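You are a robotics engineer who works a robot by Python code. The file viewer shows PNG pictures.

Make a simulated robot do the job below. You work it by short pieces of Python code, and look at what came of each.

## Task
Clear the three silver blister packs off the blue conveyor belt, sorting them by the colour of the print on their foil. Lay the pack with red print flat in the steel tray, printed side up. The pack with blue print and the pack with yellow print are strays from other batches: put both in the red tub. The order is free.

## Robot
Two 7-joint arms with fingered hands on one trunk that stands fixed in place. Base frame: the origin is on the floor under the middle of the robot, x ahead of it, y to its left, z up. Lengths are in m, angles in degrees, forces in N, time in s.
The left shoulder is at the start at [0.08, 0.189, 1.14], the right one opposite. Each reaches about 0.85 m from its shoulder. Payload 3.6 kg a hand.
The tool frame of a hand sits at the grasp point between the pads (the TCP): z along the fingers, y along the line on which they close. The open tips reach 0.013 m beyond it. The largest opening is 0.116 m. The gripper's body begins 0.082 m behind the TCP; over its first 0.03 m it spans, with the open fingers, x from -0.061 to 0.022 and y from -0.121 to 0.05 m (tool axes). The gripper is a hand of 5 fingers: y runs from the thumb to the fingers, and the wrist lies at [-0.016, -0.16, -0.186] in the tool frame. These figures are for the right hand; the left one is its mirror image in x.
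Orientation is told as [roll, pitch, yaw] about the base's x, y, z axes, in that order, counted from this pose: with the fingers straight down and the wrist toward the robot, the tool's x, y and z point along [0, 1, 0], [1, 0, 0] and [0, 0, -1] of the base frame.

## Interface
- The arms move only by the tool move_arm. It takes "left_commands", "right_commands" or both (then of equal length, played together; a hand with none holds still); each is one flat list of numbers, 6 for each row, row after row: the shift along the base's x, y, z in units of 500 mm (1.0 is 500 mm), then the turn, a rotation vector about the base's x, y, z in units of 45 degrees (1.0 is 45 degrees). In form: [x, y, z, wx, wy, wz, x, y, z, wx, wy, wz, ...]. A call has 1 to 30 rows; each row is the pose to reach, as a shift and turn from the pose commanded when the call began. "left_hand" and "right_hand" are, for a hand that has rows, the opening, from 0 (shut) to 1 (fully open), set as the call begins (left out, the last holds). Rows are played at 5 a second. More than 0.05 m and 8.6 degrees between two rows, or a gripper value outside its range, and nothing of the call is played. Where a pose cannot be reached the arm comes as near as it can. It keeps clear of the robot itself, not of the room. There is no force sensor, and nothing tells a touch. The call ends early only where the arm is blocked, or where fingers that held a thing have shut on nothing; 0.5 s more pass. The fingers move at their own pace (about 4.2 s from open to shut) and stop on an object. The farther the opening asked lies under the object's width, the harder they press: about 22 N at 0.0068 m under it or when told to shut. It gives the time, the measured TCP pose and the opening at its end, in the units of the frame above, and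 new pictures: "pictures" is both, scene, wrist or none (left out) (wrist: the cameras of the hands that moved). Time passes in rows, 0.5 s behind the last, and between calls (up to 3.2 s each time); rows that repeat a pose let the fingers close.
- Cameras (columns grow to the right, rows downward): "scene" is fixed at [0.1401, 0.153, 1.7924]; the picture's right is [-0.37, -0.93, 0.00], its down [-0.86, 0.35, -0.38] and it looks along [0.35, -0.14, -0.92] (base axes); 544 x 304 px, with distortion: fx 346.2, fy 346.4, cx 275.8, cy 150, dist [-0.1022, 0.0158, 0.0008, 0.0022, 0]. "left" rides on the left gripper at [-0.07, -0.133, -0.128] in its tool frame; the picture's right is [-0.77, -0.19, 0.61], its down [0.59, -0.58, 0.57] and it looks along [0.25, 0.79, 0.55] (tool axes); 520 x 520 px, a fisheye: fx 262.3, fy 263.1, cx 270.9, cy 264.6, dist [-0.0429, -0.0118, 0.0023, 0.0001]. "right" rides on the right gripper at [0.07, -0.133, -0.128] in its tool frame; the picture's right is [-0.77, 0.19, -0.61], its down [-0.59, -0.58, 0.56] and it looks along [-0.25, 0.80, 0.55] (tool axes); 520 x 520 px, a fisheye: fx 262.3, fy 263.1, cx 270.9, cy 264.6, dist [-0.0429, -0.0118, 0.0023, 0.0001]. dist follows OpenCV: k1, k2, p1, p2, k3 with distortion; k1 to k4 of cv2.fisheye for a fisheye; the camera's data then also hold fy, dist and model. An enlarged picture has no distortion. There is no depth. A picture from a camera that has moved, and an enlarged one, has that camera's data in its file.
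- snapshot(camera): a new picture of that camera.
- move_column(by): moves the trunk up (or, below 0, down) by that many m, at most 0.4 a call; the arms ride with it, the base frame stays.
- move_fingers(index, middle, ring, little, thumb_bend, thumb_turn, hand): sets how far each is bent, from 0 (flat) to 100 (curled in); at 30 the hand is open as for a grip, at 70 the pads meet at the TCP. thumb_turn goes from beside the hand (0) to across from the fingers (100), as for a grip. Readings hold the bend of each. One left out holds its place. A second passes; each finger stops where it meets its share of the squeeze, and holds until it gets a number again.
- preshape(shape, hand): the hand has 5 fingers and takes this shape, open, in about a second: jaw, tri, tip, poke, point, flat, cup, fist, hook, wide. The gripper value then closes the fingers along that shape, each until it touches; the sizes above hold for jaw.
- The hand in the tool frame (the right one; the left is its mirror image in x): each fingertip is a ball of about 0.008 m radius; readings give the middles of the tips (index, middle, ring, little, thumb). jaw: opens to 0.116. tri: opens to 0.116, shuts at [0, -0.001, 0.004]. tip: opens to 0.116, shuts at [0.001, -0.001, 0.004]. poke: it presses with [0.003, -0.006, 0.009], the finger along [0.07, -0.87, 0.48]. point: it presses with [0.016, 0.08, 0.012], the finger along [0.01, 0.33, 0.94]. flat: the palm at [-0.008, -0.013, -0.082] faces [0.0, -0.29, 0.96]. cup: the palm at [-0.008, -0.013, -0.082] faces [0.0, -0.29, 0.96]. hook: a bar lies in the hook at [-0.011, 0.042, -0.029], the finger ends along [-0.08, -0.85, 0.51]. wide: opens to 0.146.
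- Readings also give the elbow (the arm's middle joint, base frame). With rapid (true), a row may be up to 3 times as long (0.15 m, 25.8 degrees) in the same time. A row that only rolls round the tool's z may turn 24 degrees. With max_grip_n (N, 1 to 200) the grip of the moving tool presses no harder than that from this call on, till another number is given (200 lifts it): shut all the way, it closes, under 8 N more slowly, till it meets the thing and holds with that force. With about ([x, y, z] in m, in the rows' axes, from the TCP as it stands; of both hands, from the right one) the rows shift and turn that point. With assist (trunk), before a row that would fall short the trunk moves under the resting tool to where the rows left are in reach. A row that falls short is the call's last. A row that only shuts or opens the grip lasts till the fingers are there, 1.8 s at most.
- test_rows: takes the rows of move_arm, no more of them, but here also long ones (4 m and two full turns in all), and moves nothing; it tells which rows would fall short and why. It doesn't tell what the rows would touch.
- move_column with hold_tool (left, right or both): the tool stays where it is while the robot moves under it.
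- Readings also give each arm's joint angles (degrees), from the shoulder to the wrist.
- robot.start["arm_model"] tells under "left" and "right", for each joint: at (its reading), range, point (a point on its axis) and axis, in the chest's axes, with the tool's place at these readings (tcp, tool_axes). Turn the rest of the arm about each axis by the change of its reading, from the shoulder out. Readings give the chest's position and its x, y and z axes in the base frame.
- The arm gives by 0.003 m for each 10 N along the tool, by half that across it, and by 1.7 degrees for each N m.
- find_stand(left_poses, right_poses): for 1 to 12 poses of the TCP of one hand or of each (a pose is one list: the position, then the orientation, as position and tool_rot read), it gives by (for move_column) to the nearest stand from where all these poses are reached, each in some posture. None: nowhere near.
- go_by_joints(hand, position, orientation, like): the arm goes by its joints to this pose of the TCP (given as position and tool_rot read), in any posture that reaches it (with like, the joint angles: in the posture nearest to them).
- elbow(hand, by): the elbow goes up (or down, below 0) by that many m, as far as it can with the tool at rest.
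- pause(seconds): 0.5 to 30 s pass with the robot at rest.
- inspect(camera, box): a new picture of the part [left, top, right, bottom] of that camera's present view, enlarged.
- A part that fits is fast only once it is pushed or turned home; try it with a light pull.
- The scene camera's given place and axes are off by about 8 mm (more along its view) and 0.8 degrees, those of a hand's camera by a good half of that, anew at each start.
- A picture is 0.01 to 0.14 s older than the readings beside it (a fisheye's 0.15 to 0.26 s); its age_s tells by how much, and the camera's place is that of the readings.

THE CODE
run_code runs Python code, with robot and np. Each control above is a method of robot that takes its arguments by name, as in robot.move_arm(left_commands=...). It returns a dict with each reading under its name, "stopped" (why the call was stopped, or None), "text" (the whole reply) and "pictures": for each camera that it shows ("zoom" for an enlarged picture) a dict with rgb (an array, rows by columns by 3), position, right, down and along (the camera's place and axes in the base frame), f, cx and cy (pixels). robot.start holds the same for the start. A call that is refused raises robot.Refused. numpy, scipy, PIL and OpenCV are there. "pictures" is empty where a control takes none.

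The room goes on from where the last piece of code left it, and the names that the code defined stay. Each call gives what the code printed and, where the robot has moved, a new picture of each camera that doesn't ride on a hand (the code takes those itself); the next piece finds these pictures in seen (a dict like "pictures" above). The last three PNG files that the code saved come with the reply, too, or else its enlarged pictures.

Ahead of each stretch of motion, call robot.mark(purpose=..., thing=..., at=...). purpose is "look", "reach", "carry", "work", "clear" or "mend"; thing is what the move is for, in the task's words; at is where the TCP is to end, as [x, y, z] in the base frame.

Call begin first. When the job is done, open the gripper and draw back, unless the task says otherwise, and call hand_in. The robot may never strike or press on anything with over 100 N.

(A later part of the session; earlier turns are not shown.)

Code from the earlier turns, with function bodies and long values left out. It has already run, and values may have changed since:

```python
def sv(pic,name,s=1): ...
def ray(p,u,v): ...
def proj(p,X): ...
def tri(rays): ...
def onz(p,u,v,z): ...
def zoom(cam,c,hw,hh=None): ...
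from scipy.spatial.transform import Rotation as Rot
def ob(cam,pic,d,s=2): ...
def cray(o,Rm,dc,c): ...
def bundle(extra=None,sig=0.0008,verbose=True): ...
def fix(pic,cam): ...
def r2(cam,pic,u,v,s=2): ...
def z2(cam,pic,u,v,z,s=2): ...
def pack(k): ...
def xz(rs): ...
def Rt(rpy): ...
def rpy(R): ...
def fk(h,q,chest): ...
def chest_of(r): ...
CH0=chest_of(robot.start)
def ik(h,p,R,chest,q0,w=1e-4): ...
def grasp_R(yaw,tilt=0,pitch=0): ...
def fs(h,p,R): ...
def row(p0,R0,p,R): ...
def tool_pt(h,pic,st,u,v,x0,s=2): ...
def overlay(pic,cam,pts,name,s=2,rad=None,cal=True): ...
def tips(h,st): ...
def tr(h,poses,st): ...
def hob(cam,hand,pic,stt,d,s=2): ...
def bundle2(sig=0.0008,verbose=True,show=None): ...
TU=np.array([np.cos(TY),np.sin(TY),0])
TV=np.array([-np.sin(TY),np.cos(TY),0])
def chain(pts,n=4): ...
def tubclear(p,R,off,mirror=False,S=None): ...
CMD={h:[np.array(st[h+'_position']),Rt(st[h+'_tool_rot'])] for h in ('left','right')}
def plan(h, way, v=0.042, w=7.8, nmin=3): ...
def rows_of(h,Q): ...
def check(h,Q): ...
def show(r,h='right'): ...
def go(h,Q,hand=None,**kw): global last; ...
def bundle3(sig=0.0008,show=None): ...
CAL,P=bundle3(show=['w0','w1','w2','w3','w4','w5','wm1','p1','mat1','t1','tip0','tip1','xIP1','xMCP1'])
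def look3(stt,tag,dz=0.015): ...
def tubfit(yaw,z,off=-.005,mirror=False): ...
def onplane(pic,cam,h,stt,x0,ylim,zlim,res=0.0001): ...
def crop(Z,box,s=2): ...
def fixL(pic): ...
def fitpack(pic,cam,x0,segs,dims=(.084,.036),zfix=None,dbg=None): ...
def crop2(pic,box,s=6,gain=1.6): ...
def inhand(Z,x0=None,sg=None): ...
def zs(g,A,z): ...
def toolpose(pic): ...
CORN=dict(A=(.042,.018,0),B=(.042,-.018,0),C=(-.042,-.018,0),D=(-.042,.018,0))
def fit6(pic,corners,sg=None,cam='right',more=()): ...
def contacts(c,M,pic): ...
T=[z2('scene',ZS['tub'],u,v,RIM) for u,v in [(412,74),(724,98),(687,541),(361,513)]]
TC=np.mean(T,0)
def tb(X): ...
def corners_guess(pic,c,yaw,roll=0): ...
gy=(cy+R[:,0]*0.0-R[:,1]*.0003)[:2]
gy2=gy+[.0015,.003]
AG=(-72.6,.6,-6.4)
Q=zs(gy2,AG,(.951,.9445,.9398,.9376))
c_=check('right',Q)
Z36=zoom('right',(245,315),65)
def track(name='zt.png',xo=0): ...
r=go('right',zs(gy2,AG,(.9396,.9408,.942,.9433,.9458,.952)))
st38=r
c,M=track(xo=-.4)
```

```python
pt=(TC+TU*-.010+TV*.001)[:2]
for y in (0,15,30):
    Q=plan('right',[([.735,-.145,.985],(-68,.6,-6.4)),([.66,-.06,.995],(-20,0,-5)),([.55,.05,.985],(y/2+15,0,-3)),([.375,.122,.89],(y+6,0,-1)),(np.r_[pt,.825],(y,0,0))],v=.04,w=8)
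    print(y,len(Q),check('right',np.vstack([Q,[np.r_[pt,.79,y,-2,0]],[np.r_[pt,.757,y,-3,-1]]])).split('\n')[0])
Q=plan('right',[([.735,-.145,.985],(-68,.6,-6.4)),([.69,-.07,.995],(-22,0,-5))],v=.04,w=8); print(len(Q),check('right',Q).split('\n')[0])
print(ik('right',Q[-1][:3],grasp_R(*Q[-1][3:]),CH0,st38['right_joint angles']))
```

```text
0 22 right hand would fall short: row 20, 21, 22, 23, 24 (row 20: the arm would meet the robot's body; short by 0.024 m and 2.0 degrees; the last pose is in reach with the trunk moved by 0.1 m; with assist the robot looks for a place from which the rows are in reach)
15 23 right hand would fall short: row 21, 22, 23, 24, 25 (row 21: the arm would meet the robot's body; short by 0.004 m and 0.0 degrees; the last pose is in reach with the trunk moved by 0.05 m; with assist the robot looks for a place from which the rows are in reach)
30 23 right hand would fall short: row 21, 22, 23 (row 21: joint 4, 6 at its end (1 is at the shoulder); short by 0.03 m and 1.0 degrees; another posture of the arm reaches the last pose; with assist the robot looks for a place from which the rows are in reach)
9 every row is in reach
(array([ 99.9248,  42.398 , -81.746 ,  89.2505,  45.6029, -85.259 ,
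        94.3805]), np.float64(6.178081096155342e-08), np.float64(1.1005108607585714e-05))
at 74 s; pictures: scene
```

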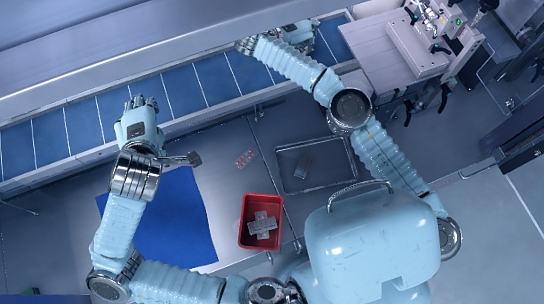

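```python
Q=plan('right',[([.737,-.147,.975],(-68,.6,-6.4)),([.695,-.075,.988],(-24,0,-5))],v=.04,w=8)
r=go('right',Q)
if r['stopped'] is None:
    r=robot.move_column(by=0.1,hold_tool='right'); show(r); print(r['left_position']); st39=r
    c,M=track(xo=-.4)
```

```text
stopped None
t 75.8
right_position [0.6949, -0.0742, 0.9881]
right_tool_rot [-0.2, -5.1, -24.2]
right_opening 0.0285
right_bend [60.0, 59.0, 98.0, 99.0, 60.0, 100.0]
right_fingertips [[0.0092, 0.0221, 0.0051], [-0.01, 0.0224, 0.0048], [-0.0267, -0.0264, -0.058], [-0.0368, -0.0286, -0.0669], [0.0002, -0.0224, 0.0028]]
right_joint angles [113.7, 47.8, -76.4, 92.6, 53.0, -94.8, 90.1]
right_elbow [0.402, -0.2777, 1.1392]
chest position [0.0722, 0.0004, 1.0322]
["right joints allow a turn about the tool's z of: [50.0, -110.0]"]
stopped None
t 78.0
right_position [0.6952, -0.0747, 0.9879]
right_tool_rot [-0.2, -5.1, -24.3]
right_opening 0.0285
right_bend [60.0, 59.0, 98.0, 99.0, 60.0, 100.0]
right_fingertips [[0.0092, 0.0221, 0.0051], [-0.01, 0.0224, 0.0048], [-0.0267, -0.0264, -0.058], [-0.0368, -0.0286, -0.0669], [0.0002, -0.0224, 0.0028]]
right_joint angles [99.8, 41.2, -83.1, 86.8, 45.5, -85.3, 95.7]
right_elbow [0.3826, -0.2681, 1.1937]
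chest position [0.0409, 0.0001, 1.1351]
[0.5279, 0.282, 1.1868]
centre [ 0.6988 -0.0778  0.9768] yaw,pitch,roll [-115.4   -2.1   -8.1] err 0.04015991502012706 tcp [ 0.6963 -0.0752  0.9867]
   centre z 0.9768 tool mm [-1.3  2.5 10.1]
   near_edge z 0.9794 tool mm [ -0.9 -15.1   6. ]
   far_edge z 0.9743 tool mm [-1.7 20.  14.2]
   LOTend z 0.9753 tool mm [40.7  3.2 11.6]
   farend z 0.9784 tool mm [-43.3   1.8   8.7]
   thumb [  0.  -15.    6.1]   index [ 9.3 20.2 14.6]   middle [-9.3 19.9 14. ]
at 78 s; pictures: scene, zt.png
```

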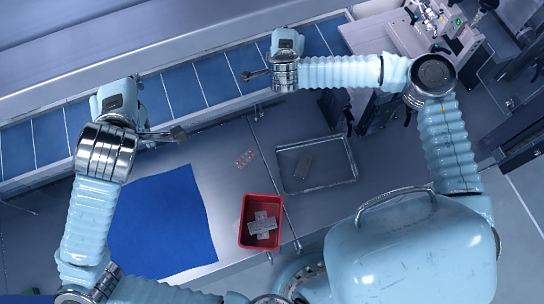

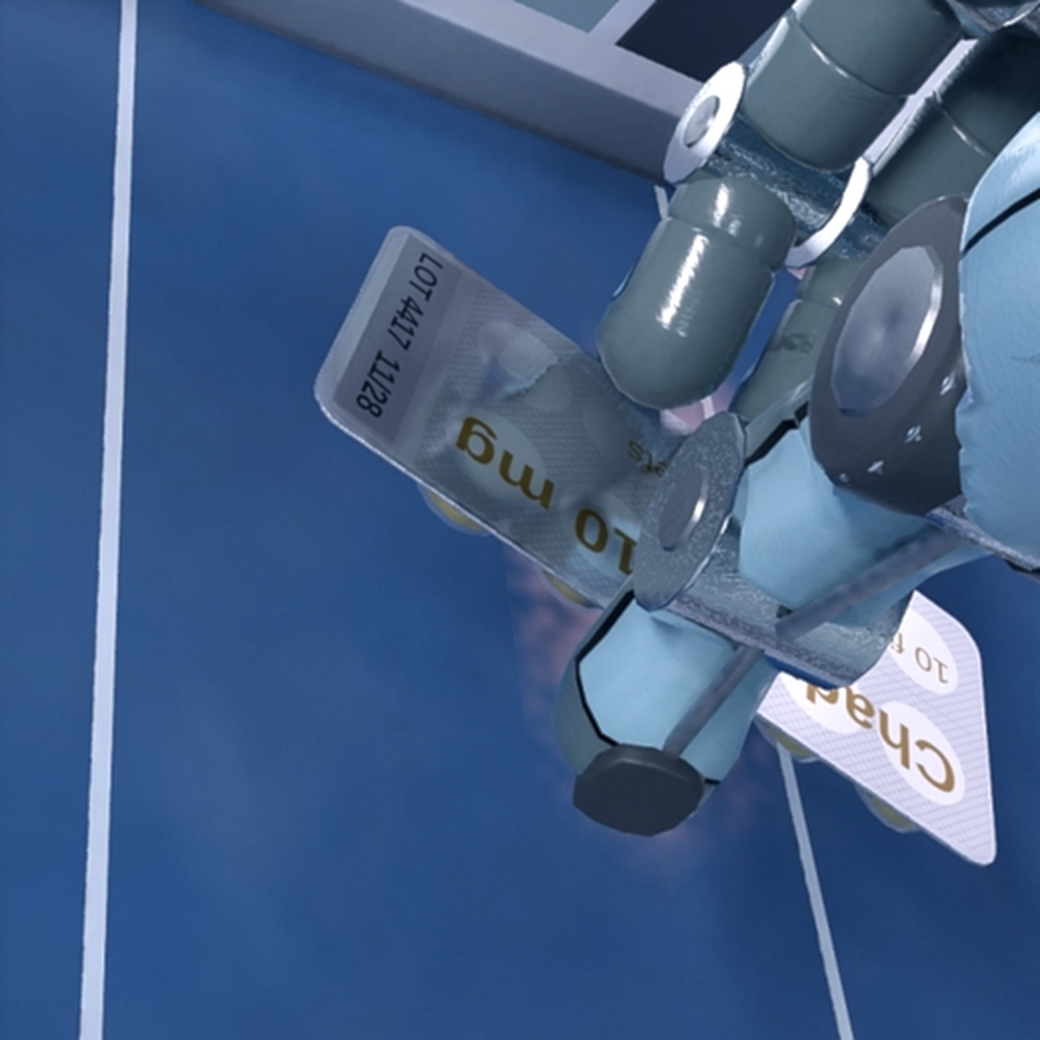

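```python
CMD['right'][0]=np.array([.6952,-.0747,.9879])
pt=(TC+TU*-.010+TV*.0008)[:2]
for ym in (0,8,16,25):
    Q=plan('right',[([.55,.025,.982],(ym-8,0,-3)),([.375,.118,.885],(4+ym*.3,0,0)),(np.r_[pt,.82],(3,0,1))],v=.04,w=7)
    c_=check('right',np.vstack([Q,[np.r_[pt,.79,0,-2,0]],[np.r_[pt,.757,-2,-3,-1]]])).split('\n')[0]; print(ym,len(Q),c_)
    if 'every row' in c_: break
if 'every row' in c_:
    r=go('right',Q); st40=r
    Zw=zoom('right',(250,320),115); overlay(Zw,'right',T+[P[k] for k in ('t1','t2','t3','t4')],'zw.png')
    c,M=track(xo=-.4)
    for k in 'ABCD': print(k,tb(c+M@CORN[k]))
    print(tb(r['right_position']))
```

```text
0 15 every row is in reach
stopped None
t 81.3
right_position [0.3205, 0.1364, 0.8214]
right_tool_rot [0.2, 1.1, 3.2]
right_opening 0.0285
right_bend [60.0, 59.0, 98.0, 99.0, 60.0, 100.0]
right_fingertips [[0.0092, 0.0221, 0.0051], [-0.01, 0.0224, 0.0048], [-0.0267, -0.0264, -0.058], [-0.0368, -0.0286, -0.0669], [-0.0004, -0.0205, 0.003]]
right_joint angles [100.3, 0.8, -100.5, 123.1, 44.0, -107.2, 143.7]
right_elbow [0.3674, -0.0606, 1.1205]
chest position [0.0406, 0.0004, 1.1327]
["right joints allow a turn about the tool's z of: [40.0, -210.0]"]
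centre [0.3205 0.1362 0.8155] yaw,pitch,roll [-88.   0. -14.] err 0.06780719076790453 tcp [0.3213 0.1367 0.8228]
   centre z 0.8155 tool mm [-0.5 -0.7  7.4]
   near_edge z 0.8198 tool mm [ -0.1 -18.2   3.4]
   far_edge z 0.8111 tool mm [-0.8 16.8 11.4]
   LOTend z 0.8155 tool mm [41.5  0.2  7.5]
   farend z 0.8154 tool mm [-42.4  -1.6   7.2]
   thumb [  0.  -18.2   3.4]   index [ 9.3 17.1 11.5]   middle [-9.3 16.7 11.4]

A [ 26.  -26.   20.8]
B [ -4.8 -42.5  29.5]
C [-44.3  31.7  29.5]
D [-13.5  48.1  20.8]
[-9.2  3.  31.1]
at 81 s; pictures: scene, zw.png, zt.png
```

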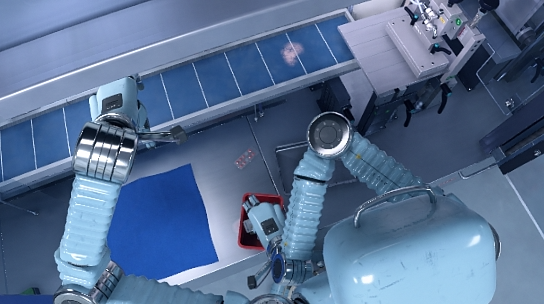

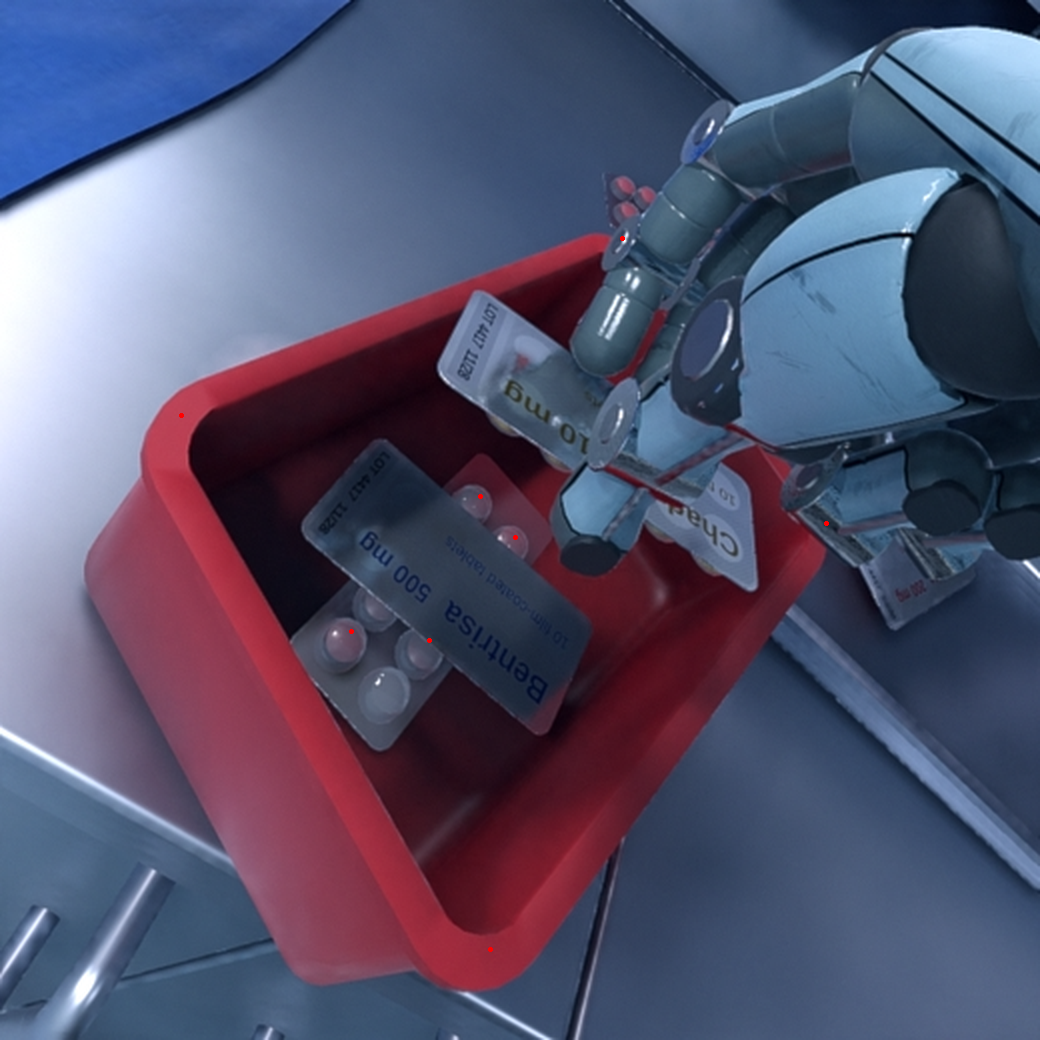

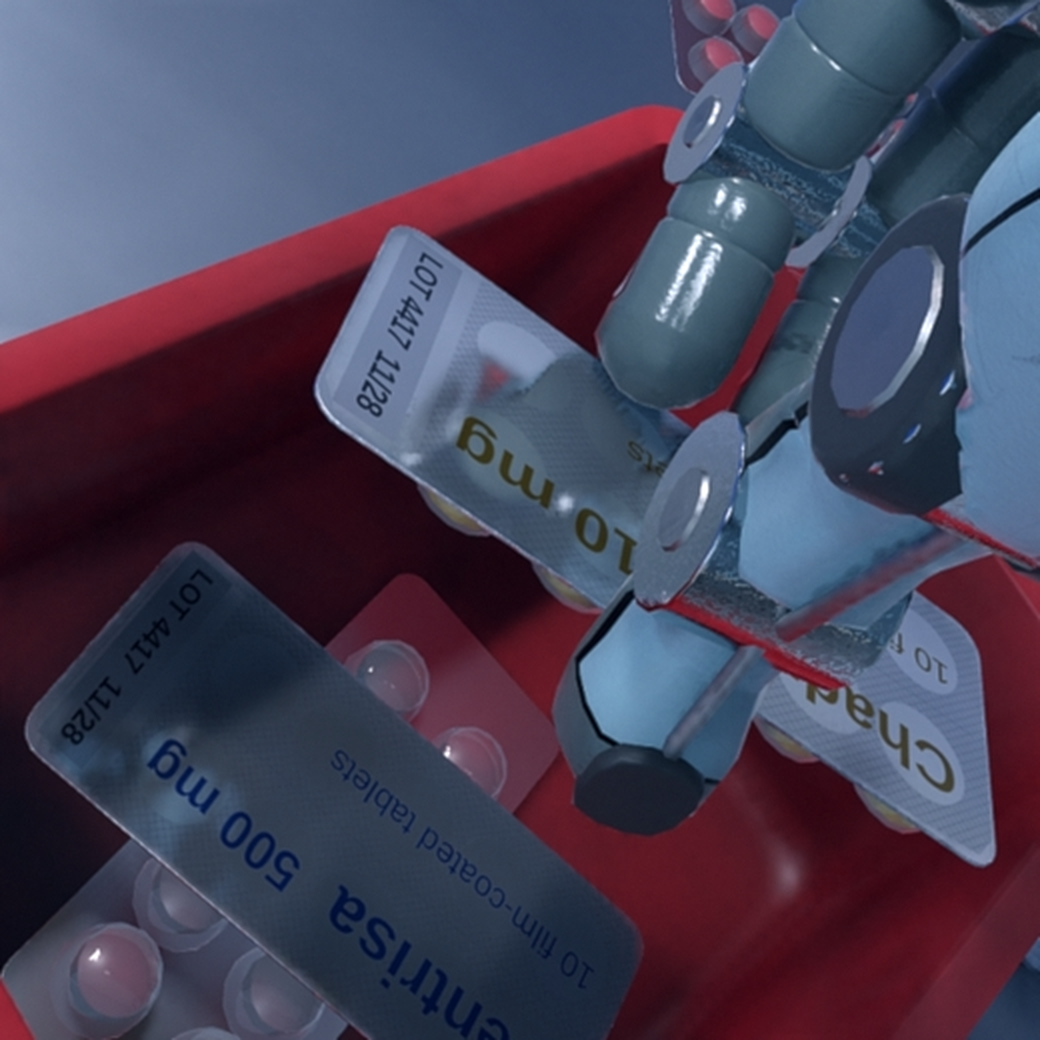

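```python
pt2=pt+(TV*-.0012)[:2]; AT=(-2,-3,-1)
Q=plan('right',[(np.r_[pt2,.795],(0,-2,0)),(np.r_[pt2,.7555],AT)],v=.02,nmin=5)
c_=check('right',Q); print(c_)
if 'every row' in c_:
    r=go('right',Q); st41=r; print(tb(r['right_position']))
    Zw=zoom('right',(250,320),115); overlay(Zw,'right',T,'zw.png')
    Zs=zoom('scene',(261,221),62,35); overlay(Zs,'scene',T,'zs.png')
    Qc=plan('right',[(np.r_[pt2+[.002,0],.825],(3,0,1)),([.37,.11,.89],(14,0,0)),([.47,.03,.97],(30,0,0))])
    print(len(Qc),check('right',Qc)); print(Qc.round(3))
```

```text
every row is in reach
right fingertips at the last pose, as now bent (base frame): [[0.341, 0.141, 0.75], [0.342, 0.123, 0.751], [0.291, 0.111, 0.814], [0.288, 0.101, 0.822], [0.298, 0.134, 0.751]]
stopped None
t 83.0
right_position [0.3188, 0.1323, 0.7559]
right_tool_rot [-2.9, -1.0, -1.8]
right_opening 0.0285
right_bend [60.0, 59.0, 98.0, 99.0, 60.0, 100.0]
right_fingertips [[0.0092, 0.0221, 0.0051], [-0.01, 0.0224, 0.0048], [-0.0267, -0.0264, -0.058], [-0.0368, -0.0286, -0.0669], [-0.0004, -0.0205, 0.003]]
right_joint angles [83.6, -4.0, -104.7, 111.8, 32.2, -114.7, 137.5]
right_elbow [0.3461, -0.0677, 1.0289]
chest position [0.0413, 0.0005, 1.1335]
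["right joints allow a turn about the tool's z of: [30.0, -200.0]"]
[ -8.9  -1.4 -34.4]
10 every row is in reach
right fingertips at the last pose, as now bent (base frame): [[0.485, 0.048, 0.964], [0.495, 0.033, 0.964], [0.461, -0.006, 1.027], [0.464, -0.017, 1.035], [0.453, 0.019, 0.966]]
[[ 0.318  0.134  0.768 -1.425 -2.246 -0.449]
 [ 0.319  0.134  0.794  0.21  -0.847  0.482]
 [ 0.322  0.133  0.832  3.862  0.     0.969]
 [ 0.342  0.124  0.863  8.828  0.     0.407]
 [ 0.368  0.111  0.888 13.695  0.     0.002]
 [ 0.393  0.095  0.913 18.277  0.     0.   ]
 [ 0.419  0.075  0.934 22.474  0.     0.   ]
 [ 0.444  0.053  0.953 26.361  0.     0.   ]
 [ 0.461  0.038  0.965 28.811  0.     0.   ]
 [ 0.47   0.03   0.97  30.     0.     0.   ]]
at 83 s; pictures: scene, zw.png, zs.png
```

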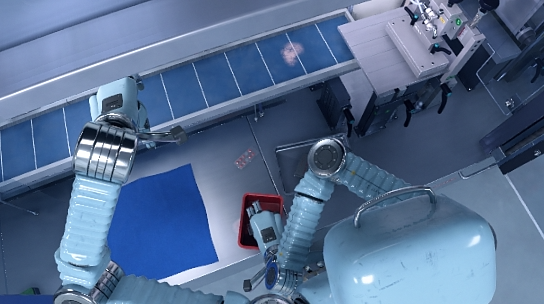

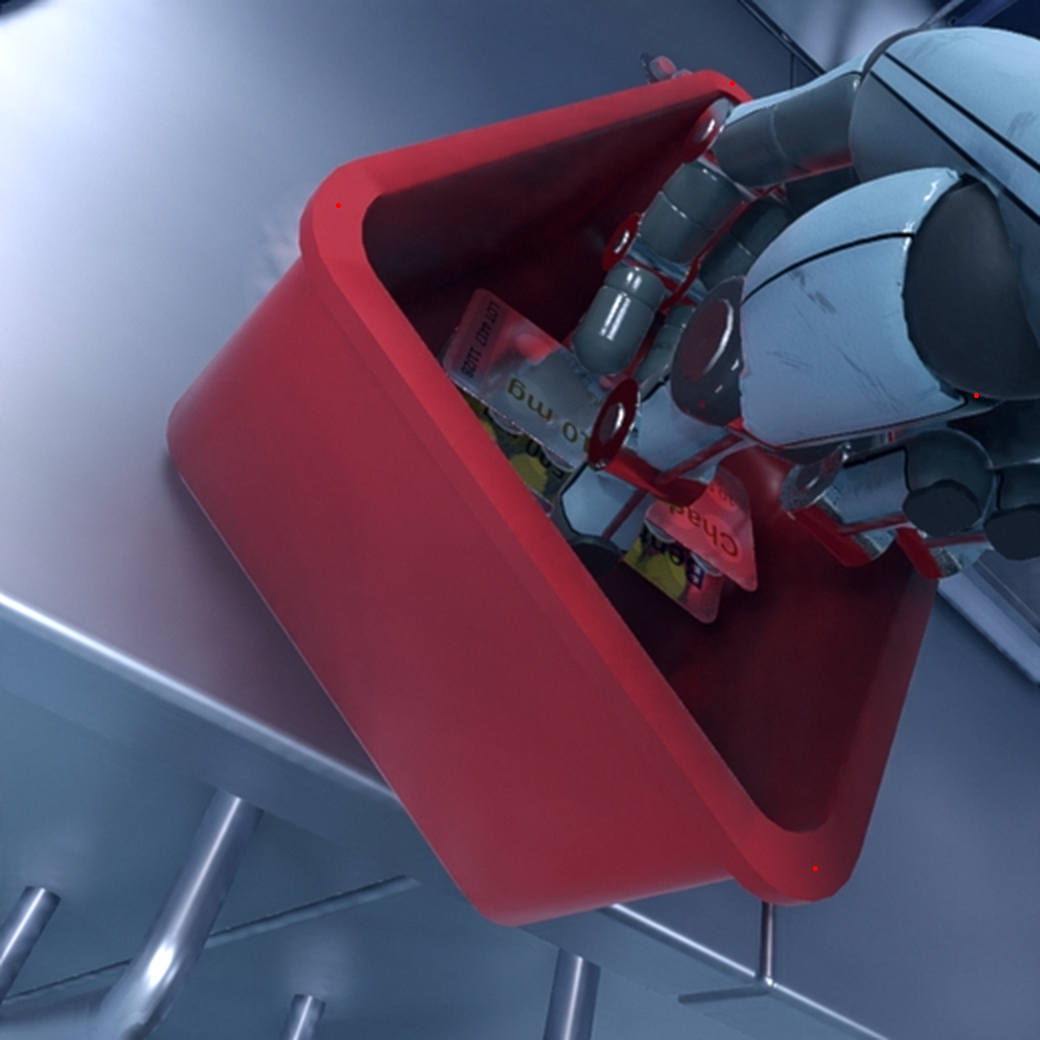

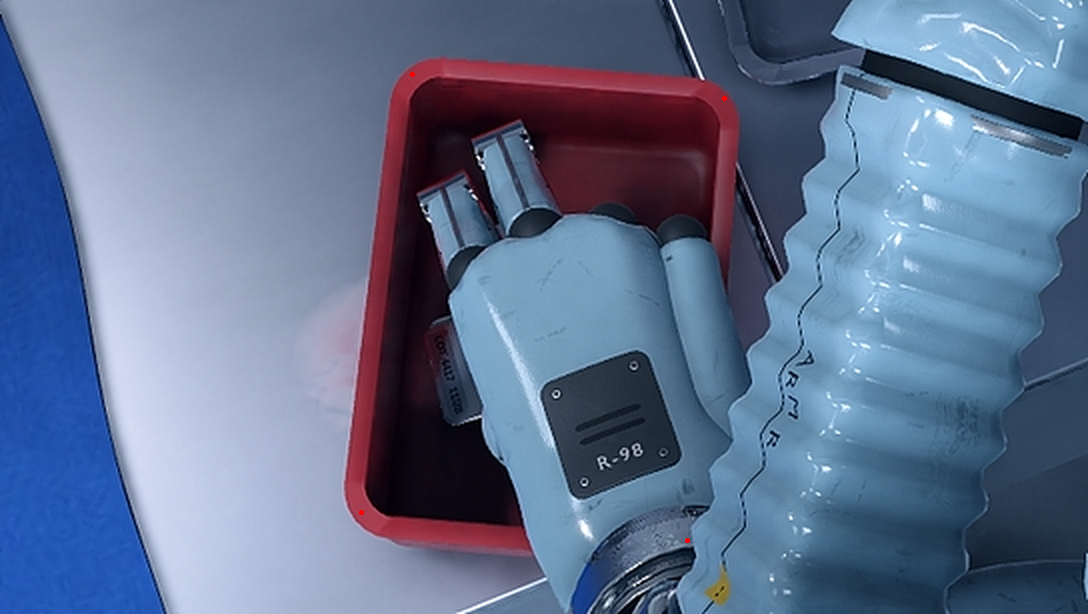

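```python
print(pt2, AT)
print(np.round(Qc,3))
p=zoom('scene',(261,221),62,35); sv(p,'a.png',2)
p=zoom('right',(250,320),115); sv(p,'b.png',2)
```

```text
[0.3183 0.1337] (-2, -3, -1)
[[ 0.318  0.134  0.768 -1.425 -2.246 -0.449]
 [ 0.319  0.134  0.794  0.21  -0.847  0.482]
 [ 0.322  0.133  0.832  3.862  0.     0.969]
 [ 0.342  0.124  0.863  8.828  0.     0.407]
 [ 0.368  0.111  0.888 13.695  0.     0.002]
 [ 0.393  0.095  0.913 18.277  0.     0.   ]
 [ 0.419  0.075  0.934 22.474  0.     0.   ]
 [ 0.444  0.053  0.953 26.361  0.     0.   ]
 [ 0.461  0.038  0.965 28.811  0.     0.   ]
 [ 0.47   0.03   0.97  30.     0.     0.   ]]
at 83 s; pictures: a.png, b.png
```

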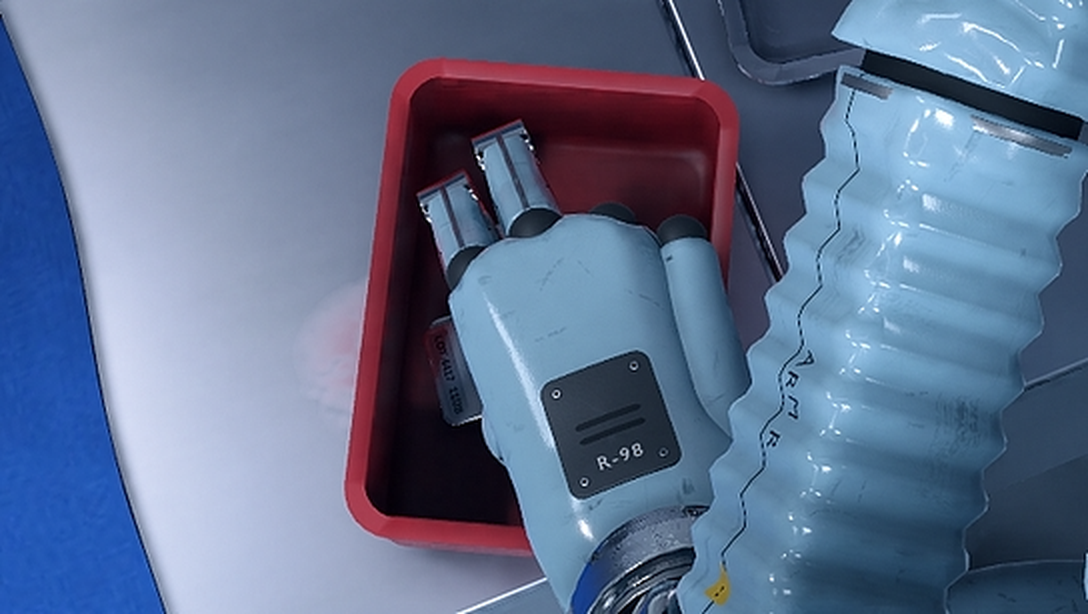

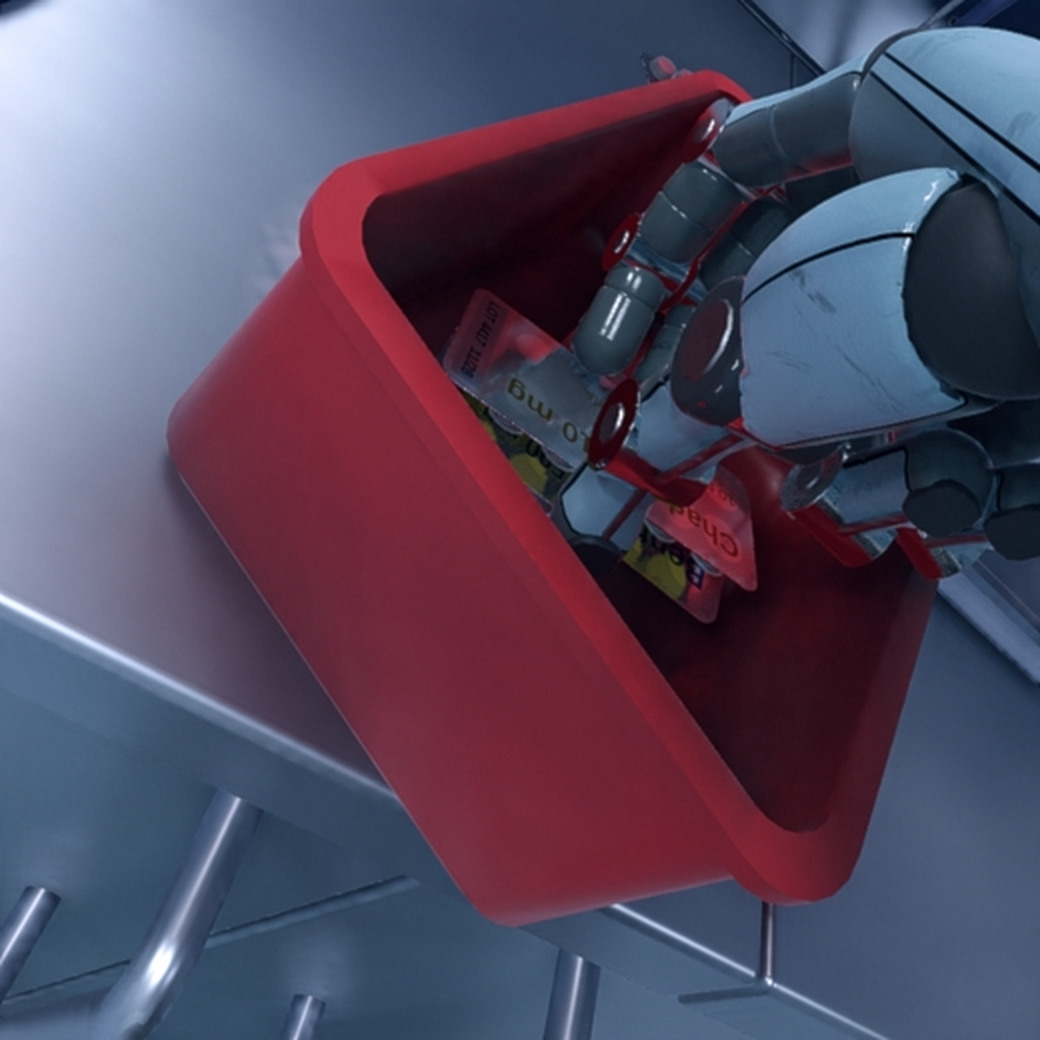

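```python
robot.mark(purpose='clear',thing='blister pack with yellow print',at=[.47,.03,.97])
Q=np.vstack([[np.r_[pt2,.7555,AT]]*2, Qc[:3]])
go('right',Q,hand=.36,max_grip_n=8)
p=zoom('right',(250,320),115); sv(p,'b.png',2)
```

```text
stopped None
t 85.2
right_position [0.3225, 0.1327, 0.8296]
right_tool_rot [0.0, 1.0, 4.0]
right_opening 0.0418
right_bend [55.0, 56.0, 95.0, 96.0, 55.0, 100.0]
right_fingertips [[0.0095, 0.0295, 0.0046], [-0.0087, 0.0297, 0.0047], [-0.0258, -0.0262, -0.0512], [-0.0365, -0.0284, -0.0599], [0.0, -0.0294, 0.005]]
right_joint angles [98.5, 2.6, -98.5, 125.0, 42.6, -109.5, 140.9]
right_elbow [0.373, -0.0716, 1.1168]
chest position [0.0416, 0.0013, 1.1347]
["right joints allow a turn about the tool's z of: [40.0, -210.0]"]
at 85 s; pictures: scene, b.png
```

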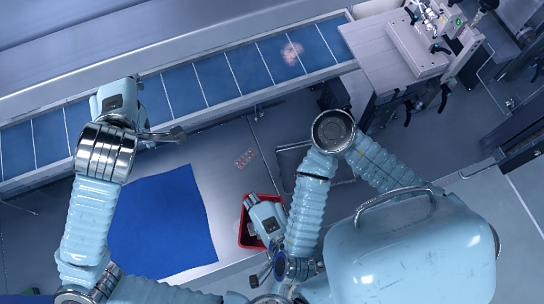

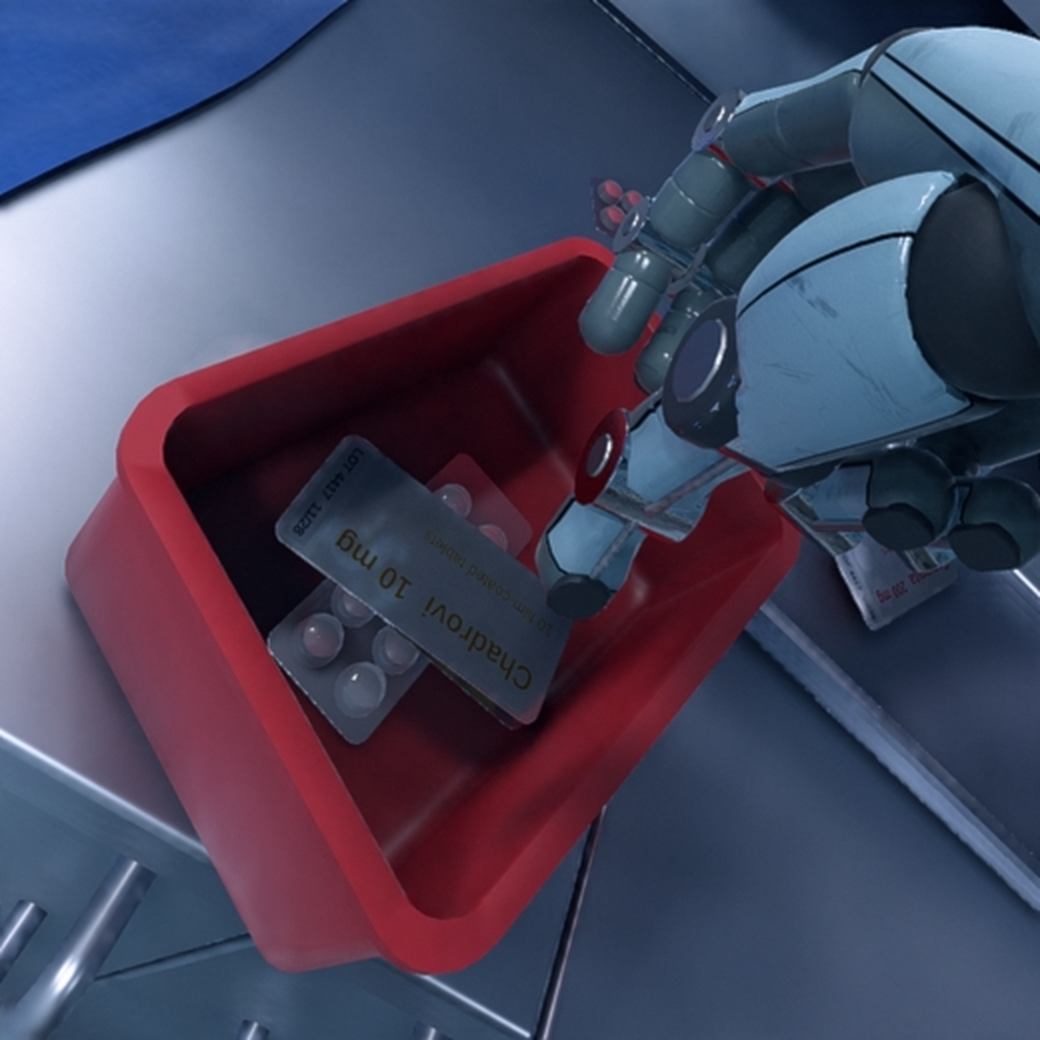

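```python
go('right',Qc[3:],hand=1)
p=zoom('scene',(261,221),62,35); sv(p,'a.png',2)
p=zoom('scene',(316,165),68,38); sv(p,'b.png',2)
r=robot.snapshot(camera='right'); sv(r['pictures']['right'],'c.png',2)
```

```text
stopped None
t 87.1
right_position [0.4706, 0.0297, 0.969]
right_tool_rot [0.3, 0.1, 29.9]
right_opening 0.116
right_bend [30.0, 30.0, 95.0, 96.0, 30.0, 98.0]
right_fingertips [[0.0092, 0.0655, 0.0055], [-0.0091, 0.0659, 0.0047], [-0.0258, -0.0262, -0.0512], [-0.0365, -0.0284, -0.0599], [0.0012, -0.0674, 0.0038]]
right_joint angles [112.5, 58.5, -97.7, 134.9, 44.2, -56.3, 92.6]
right_elbow [0.3353, -0.3329, 1.2662]
chest position [0.0416, 0.001, 1.1346]
["right joints allow a turn about the tool's z of: [140.0, -30.0]"]
at 87 s; pictures: scene, a.png, b.png, c.png
```

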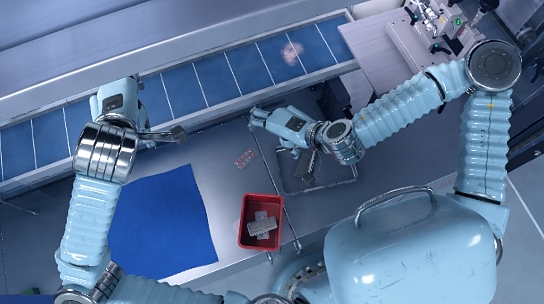

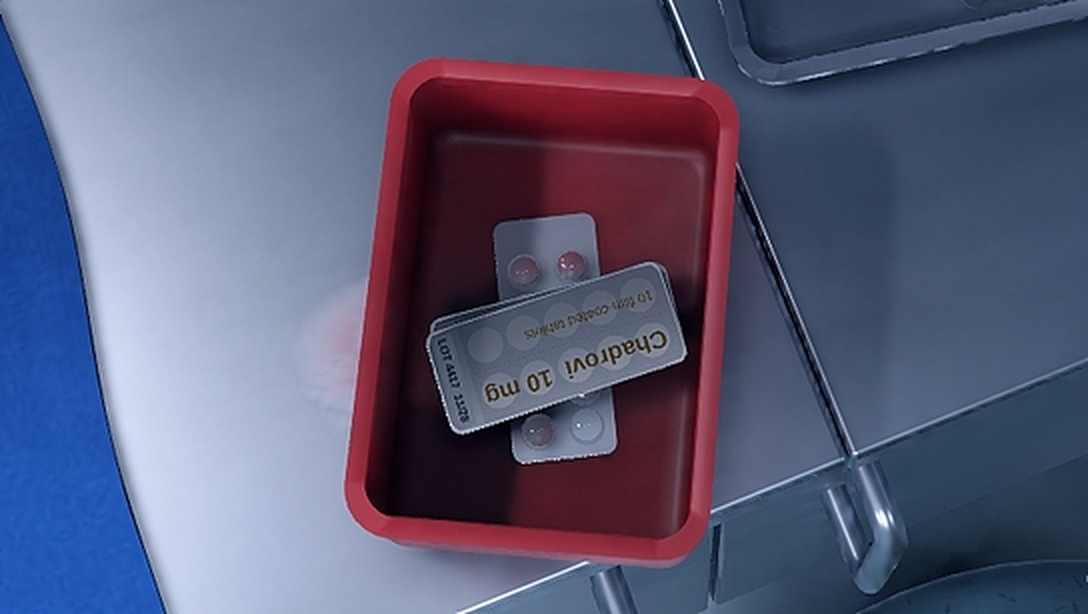

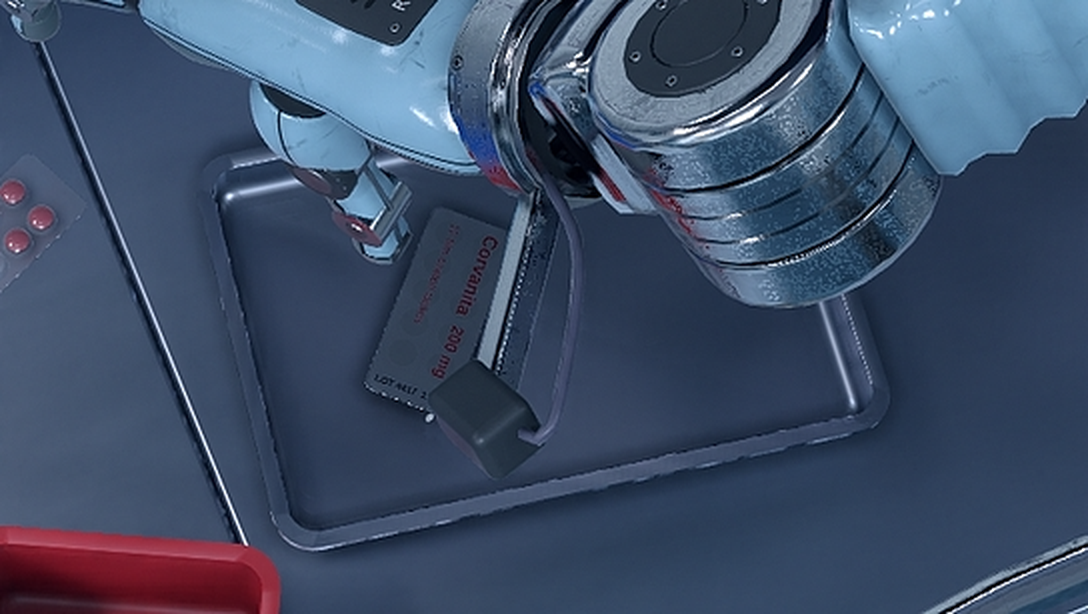

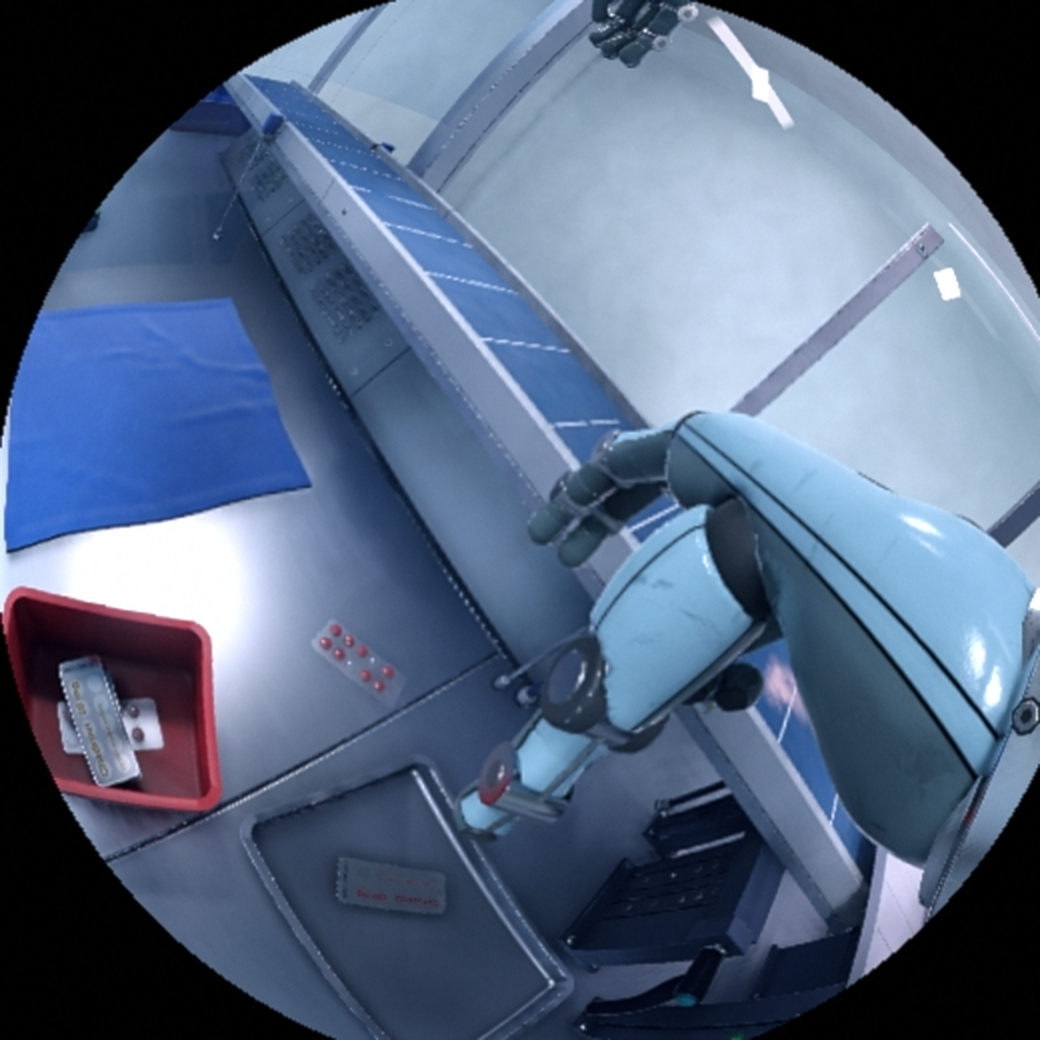

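```python
p=zoom('scene',(250,68),115,64); sv(p,'a.png',2)
p=zoom('right',(195,443),55); sv(p,'b.png',2)
p=zoom('right',(55,355),50); sv(p,'c.png',2)
```

```text
at 87 s; pictures: a.png, b.png, c.png
```

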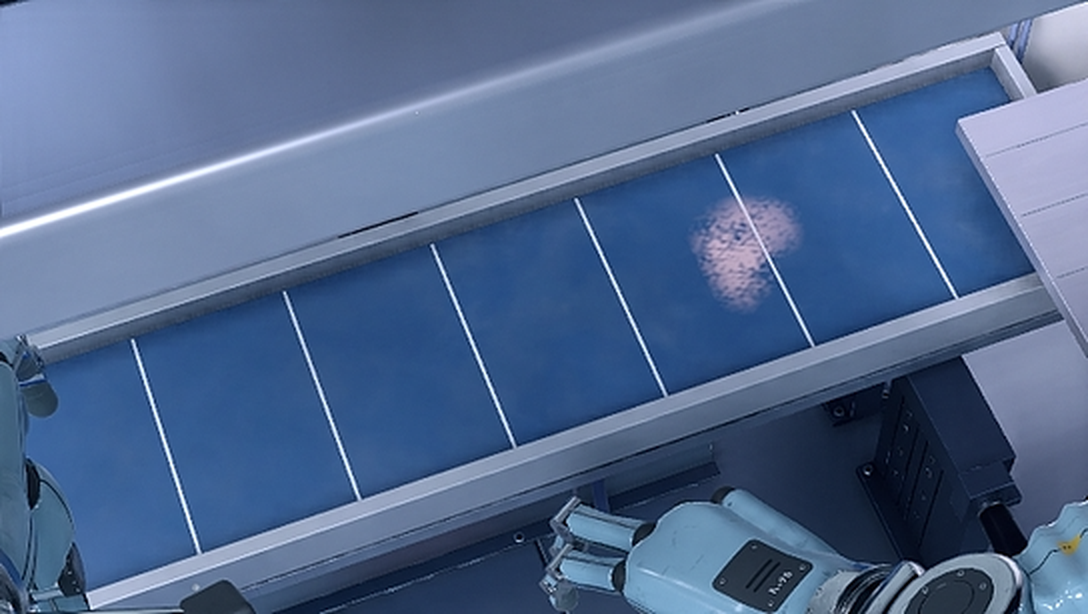

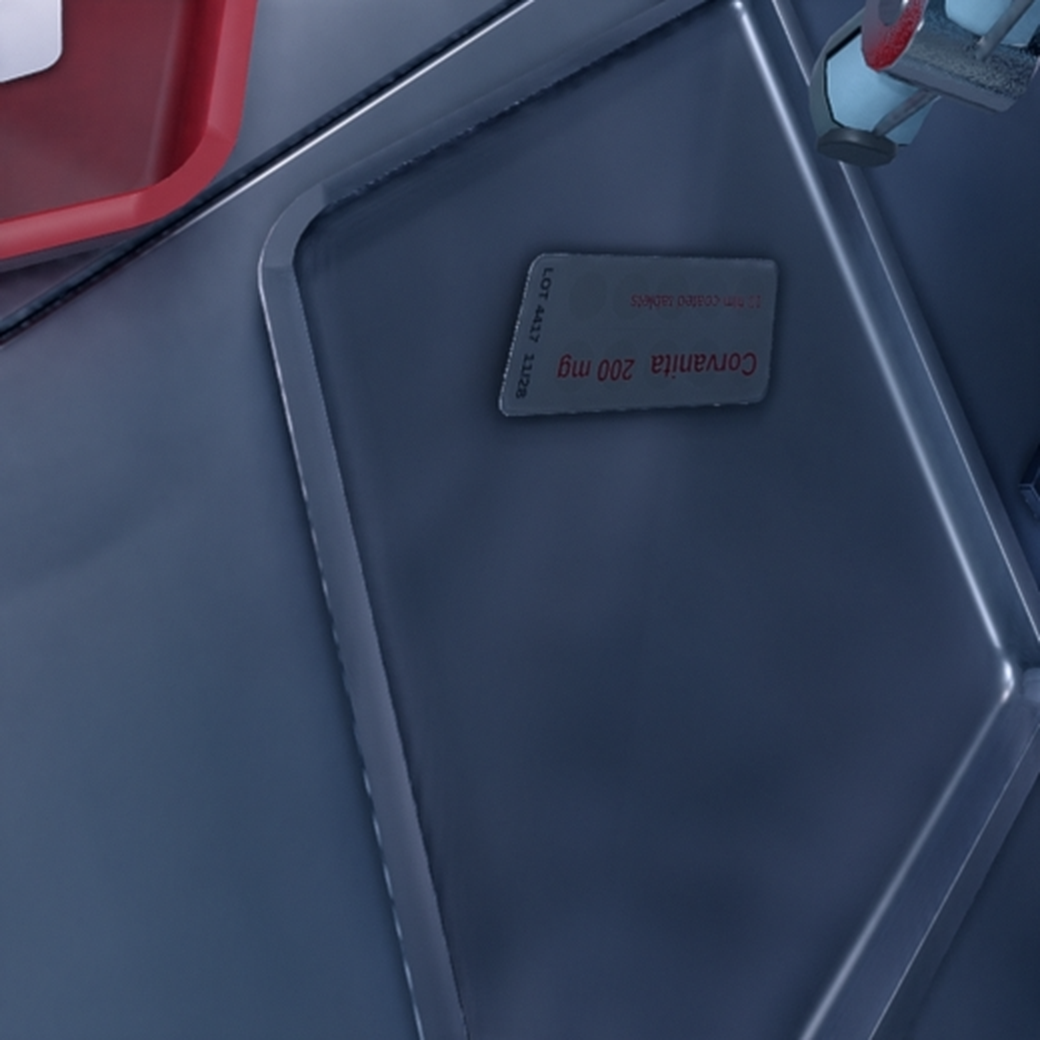

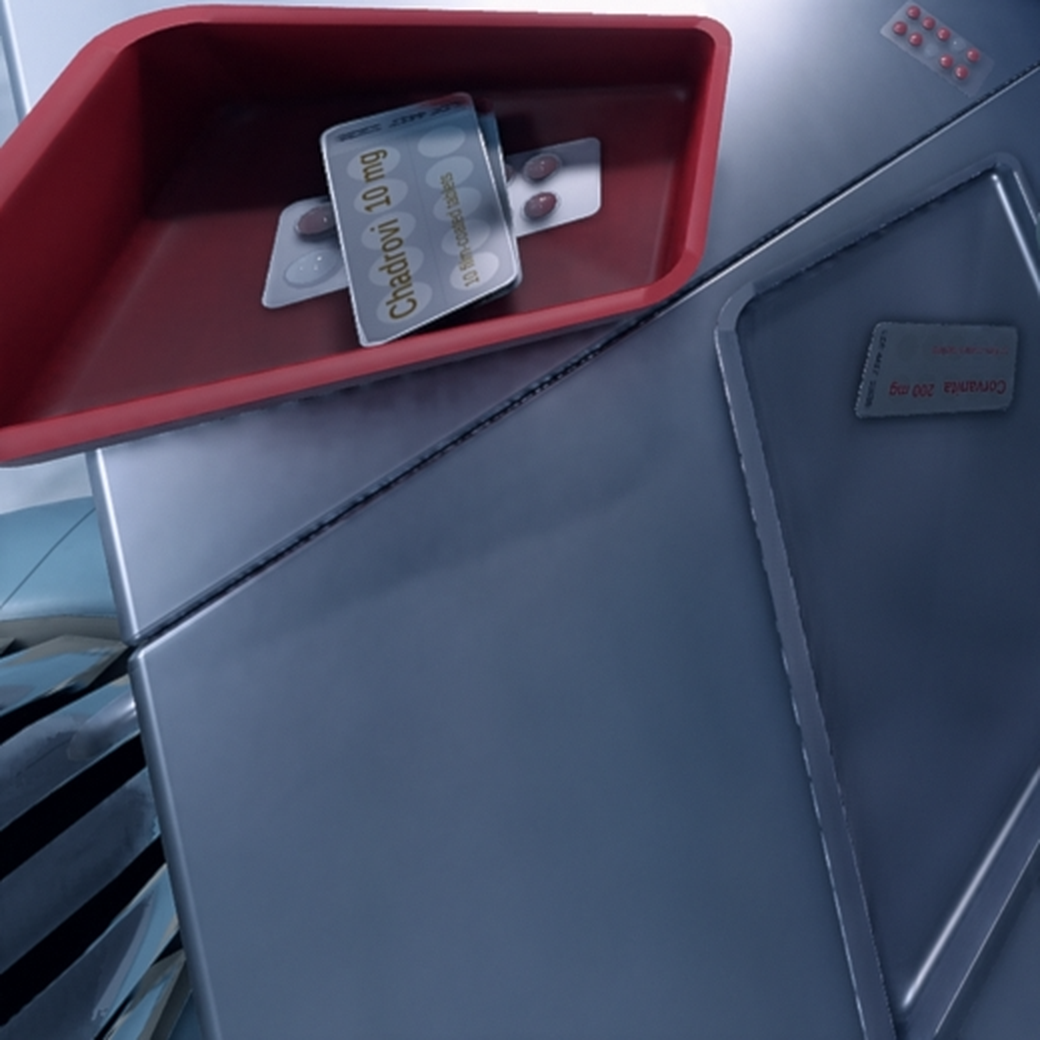

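Request:
hand_in()

```text
Handed in.
```

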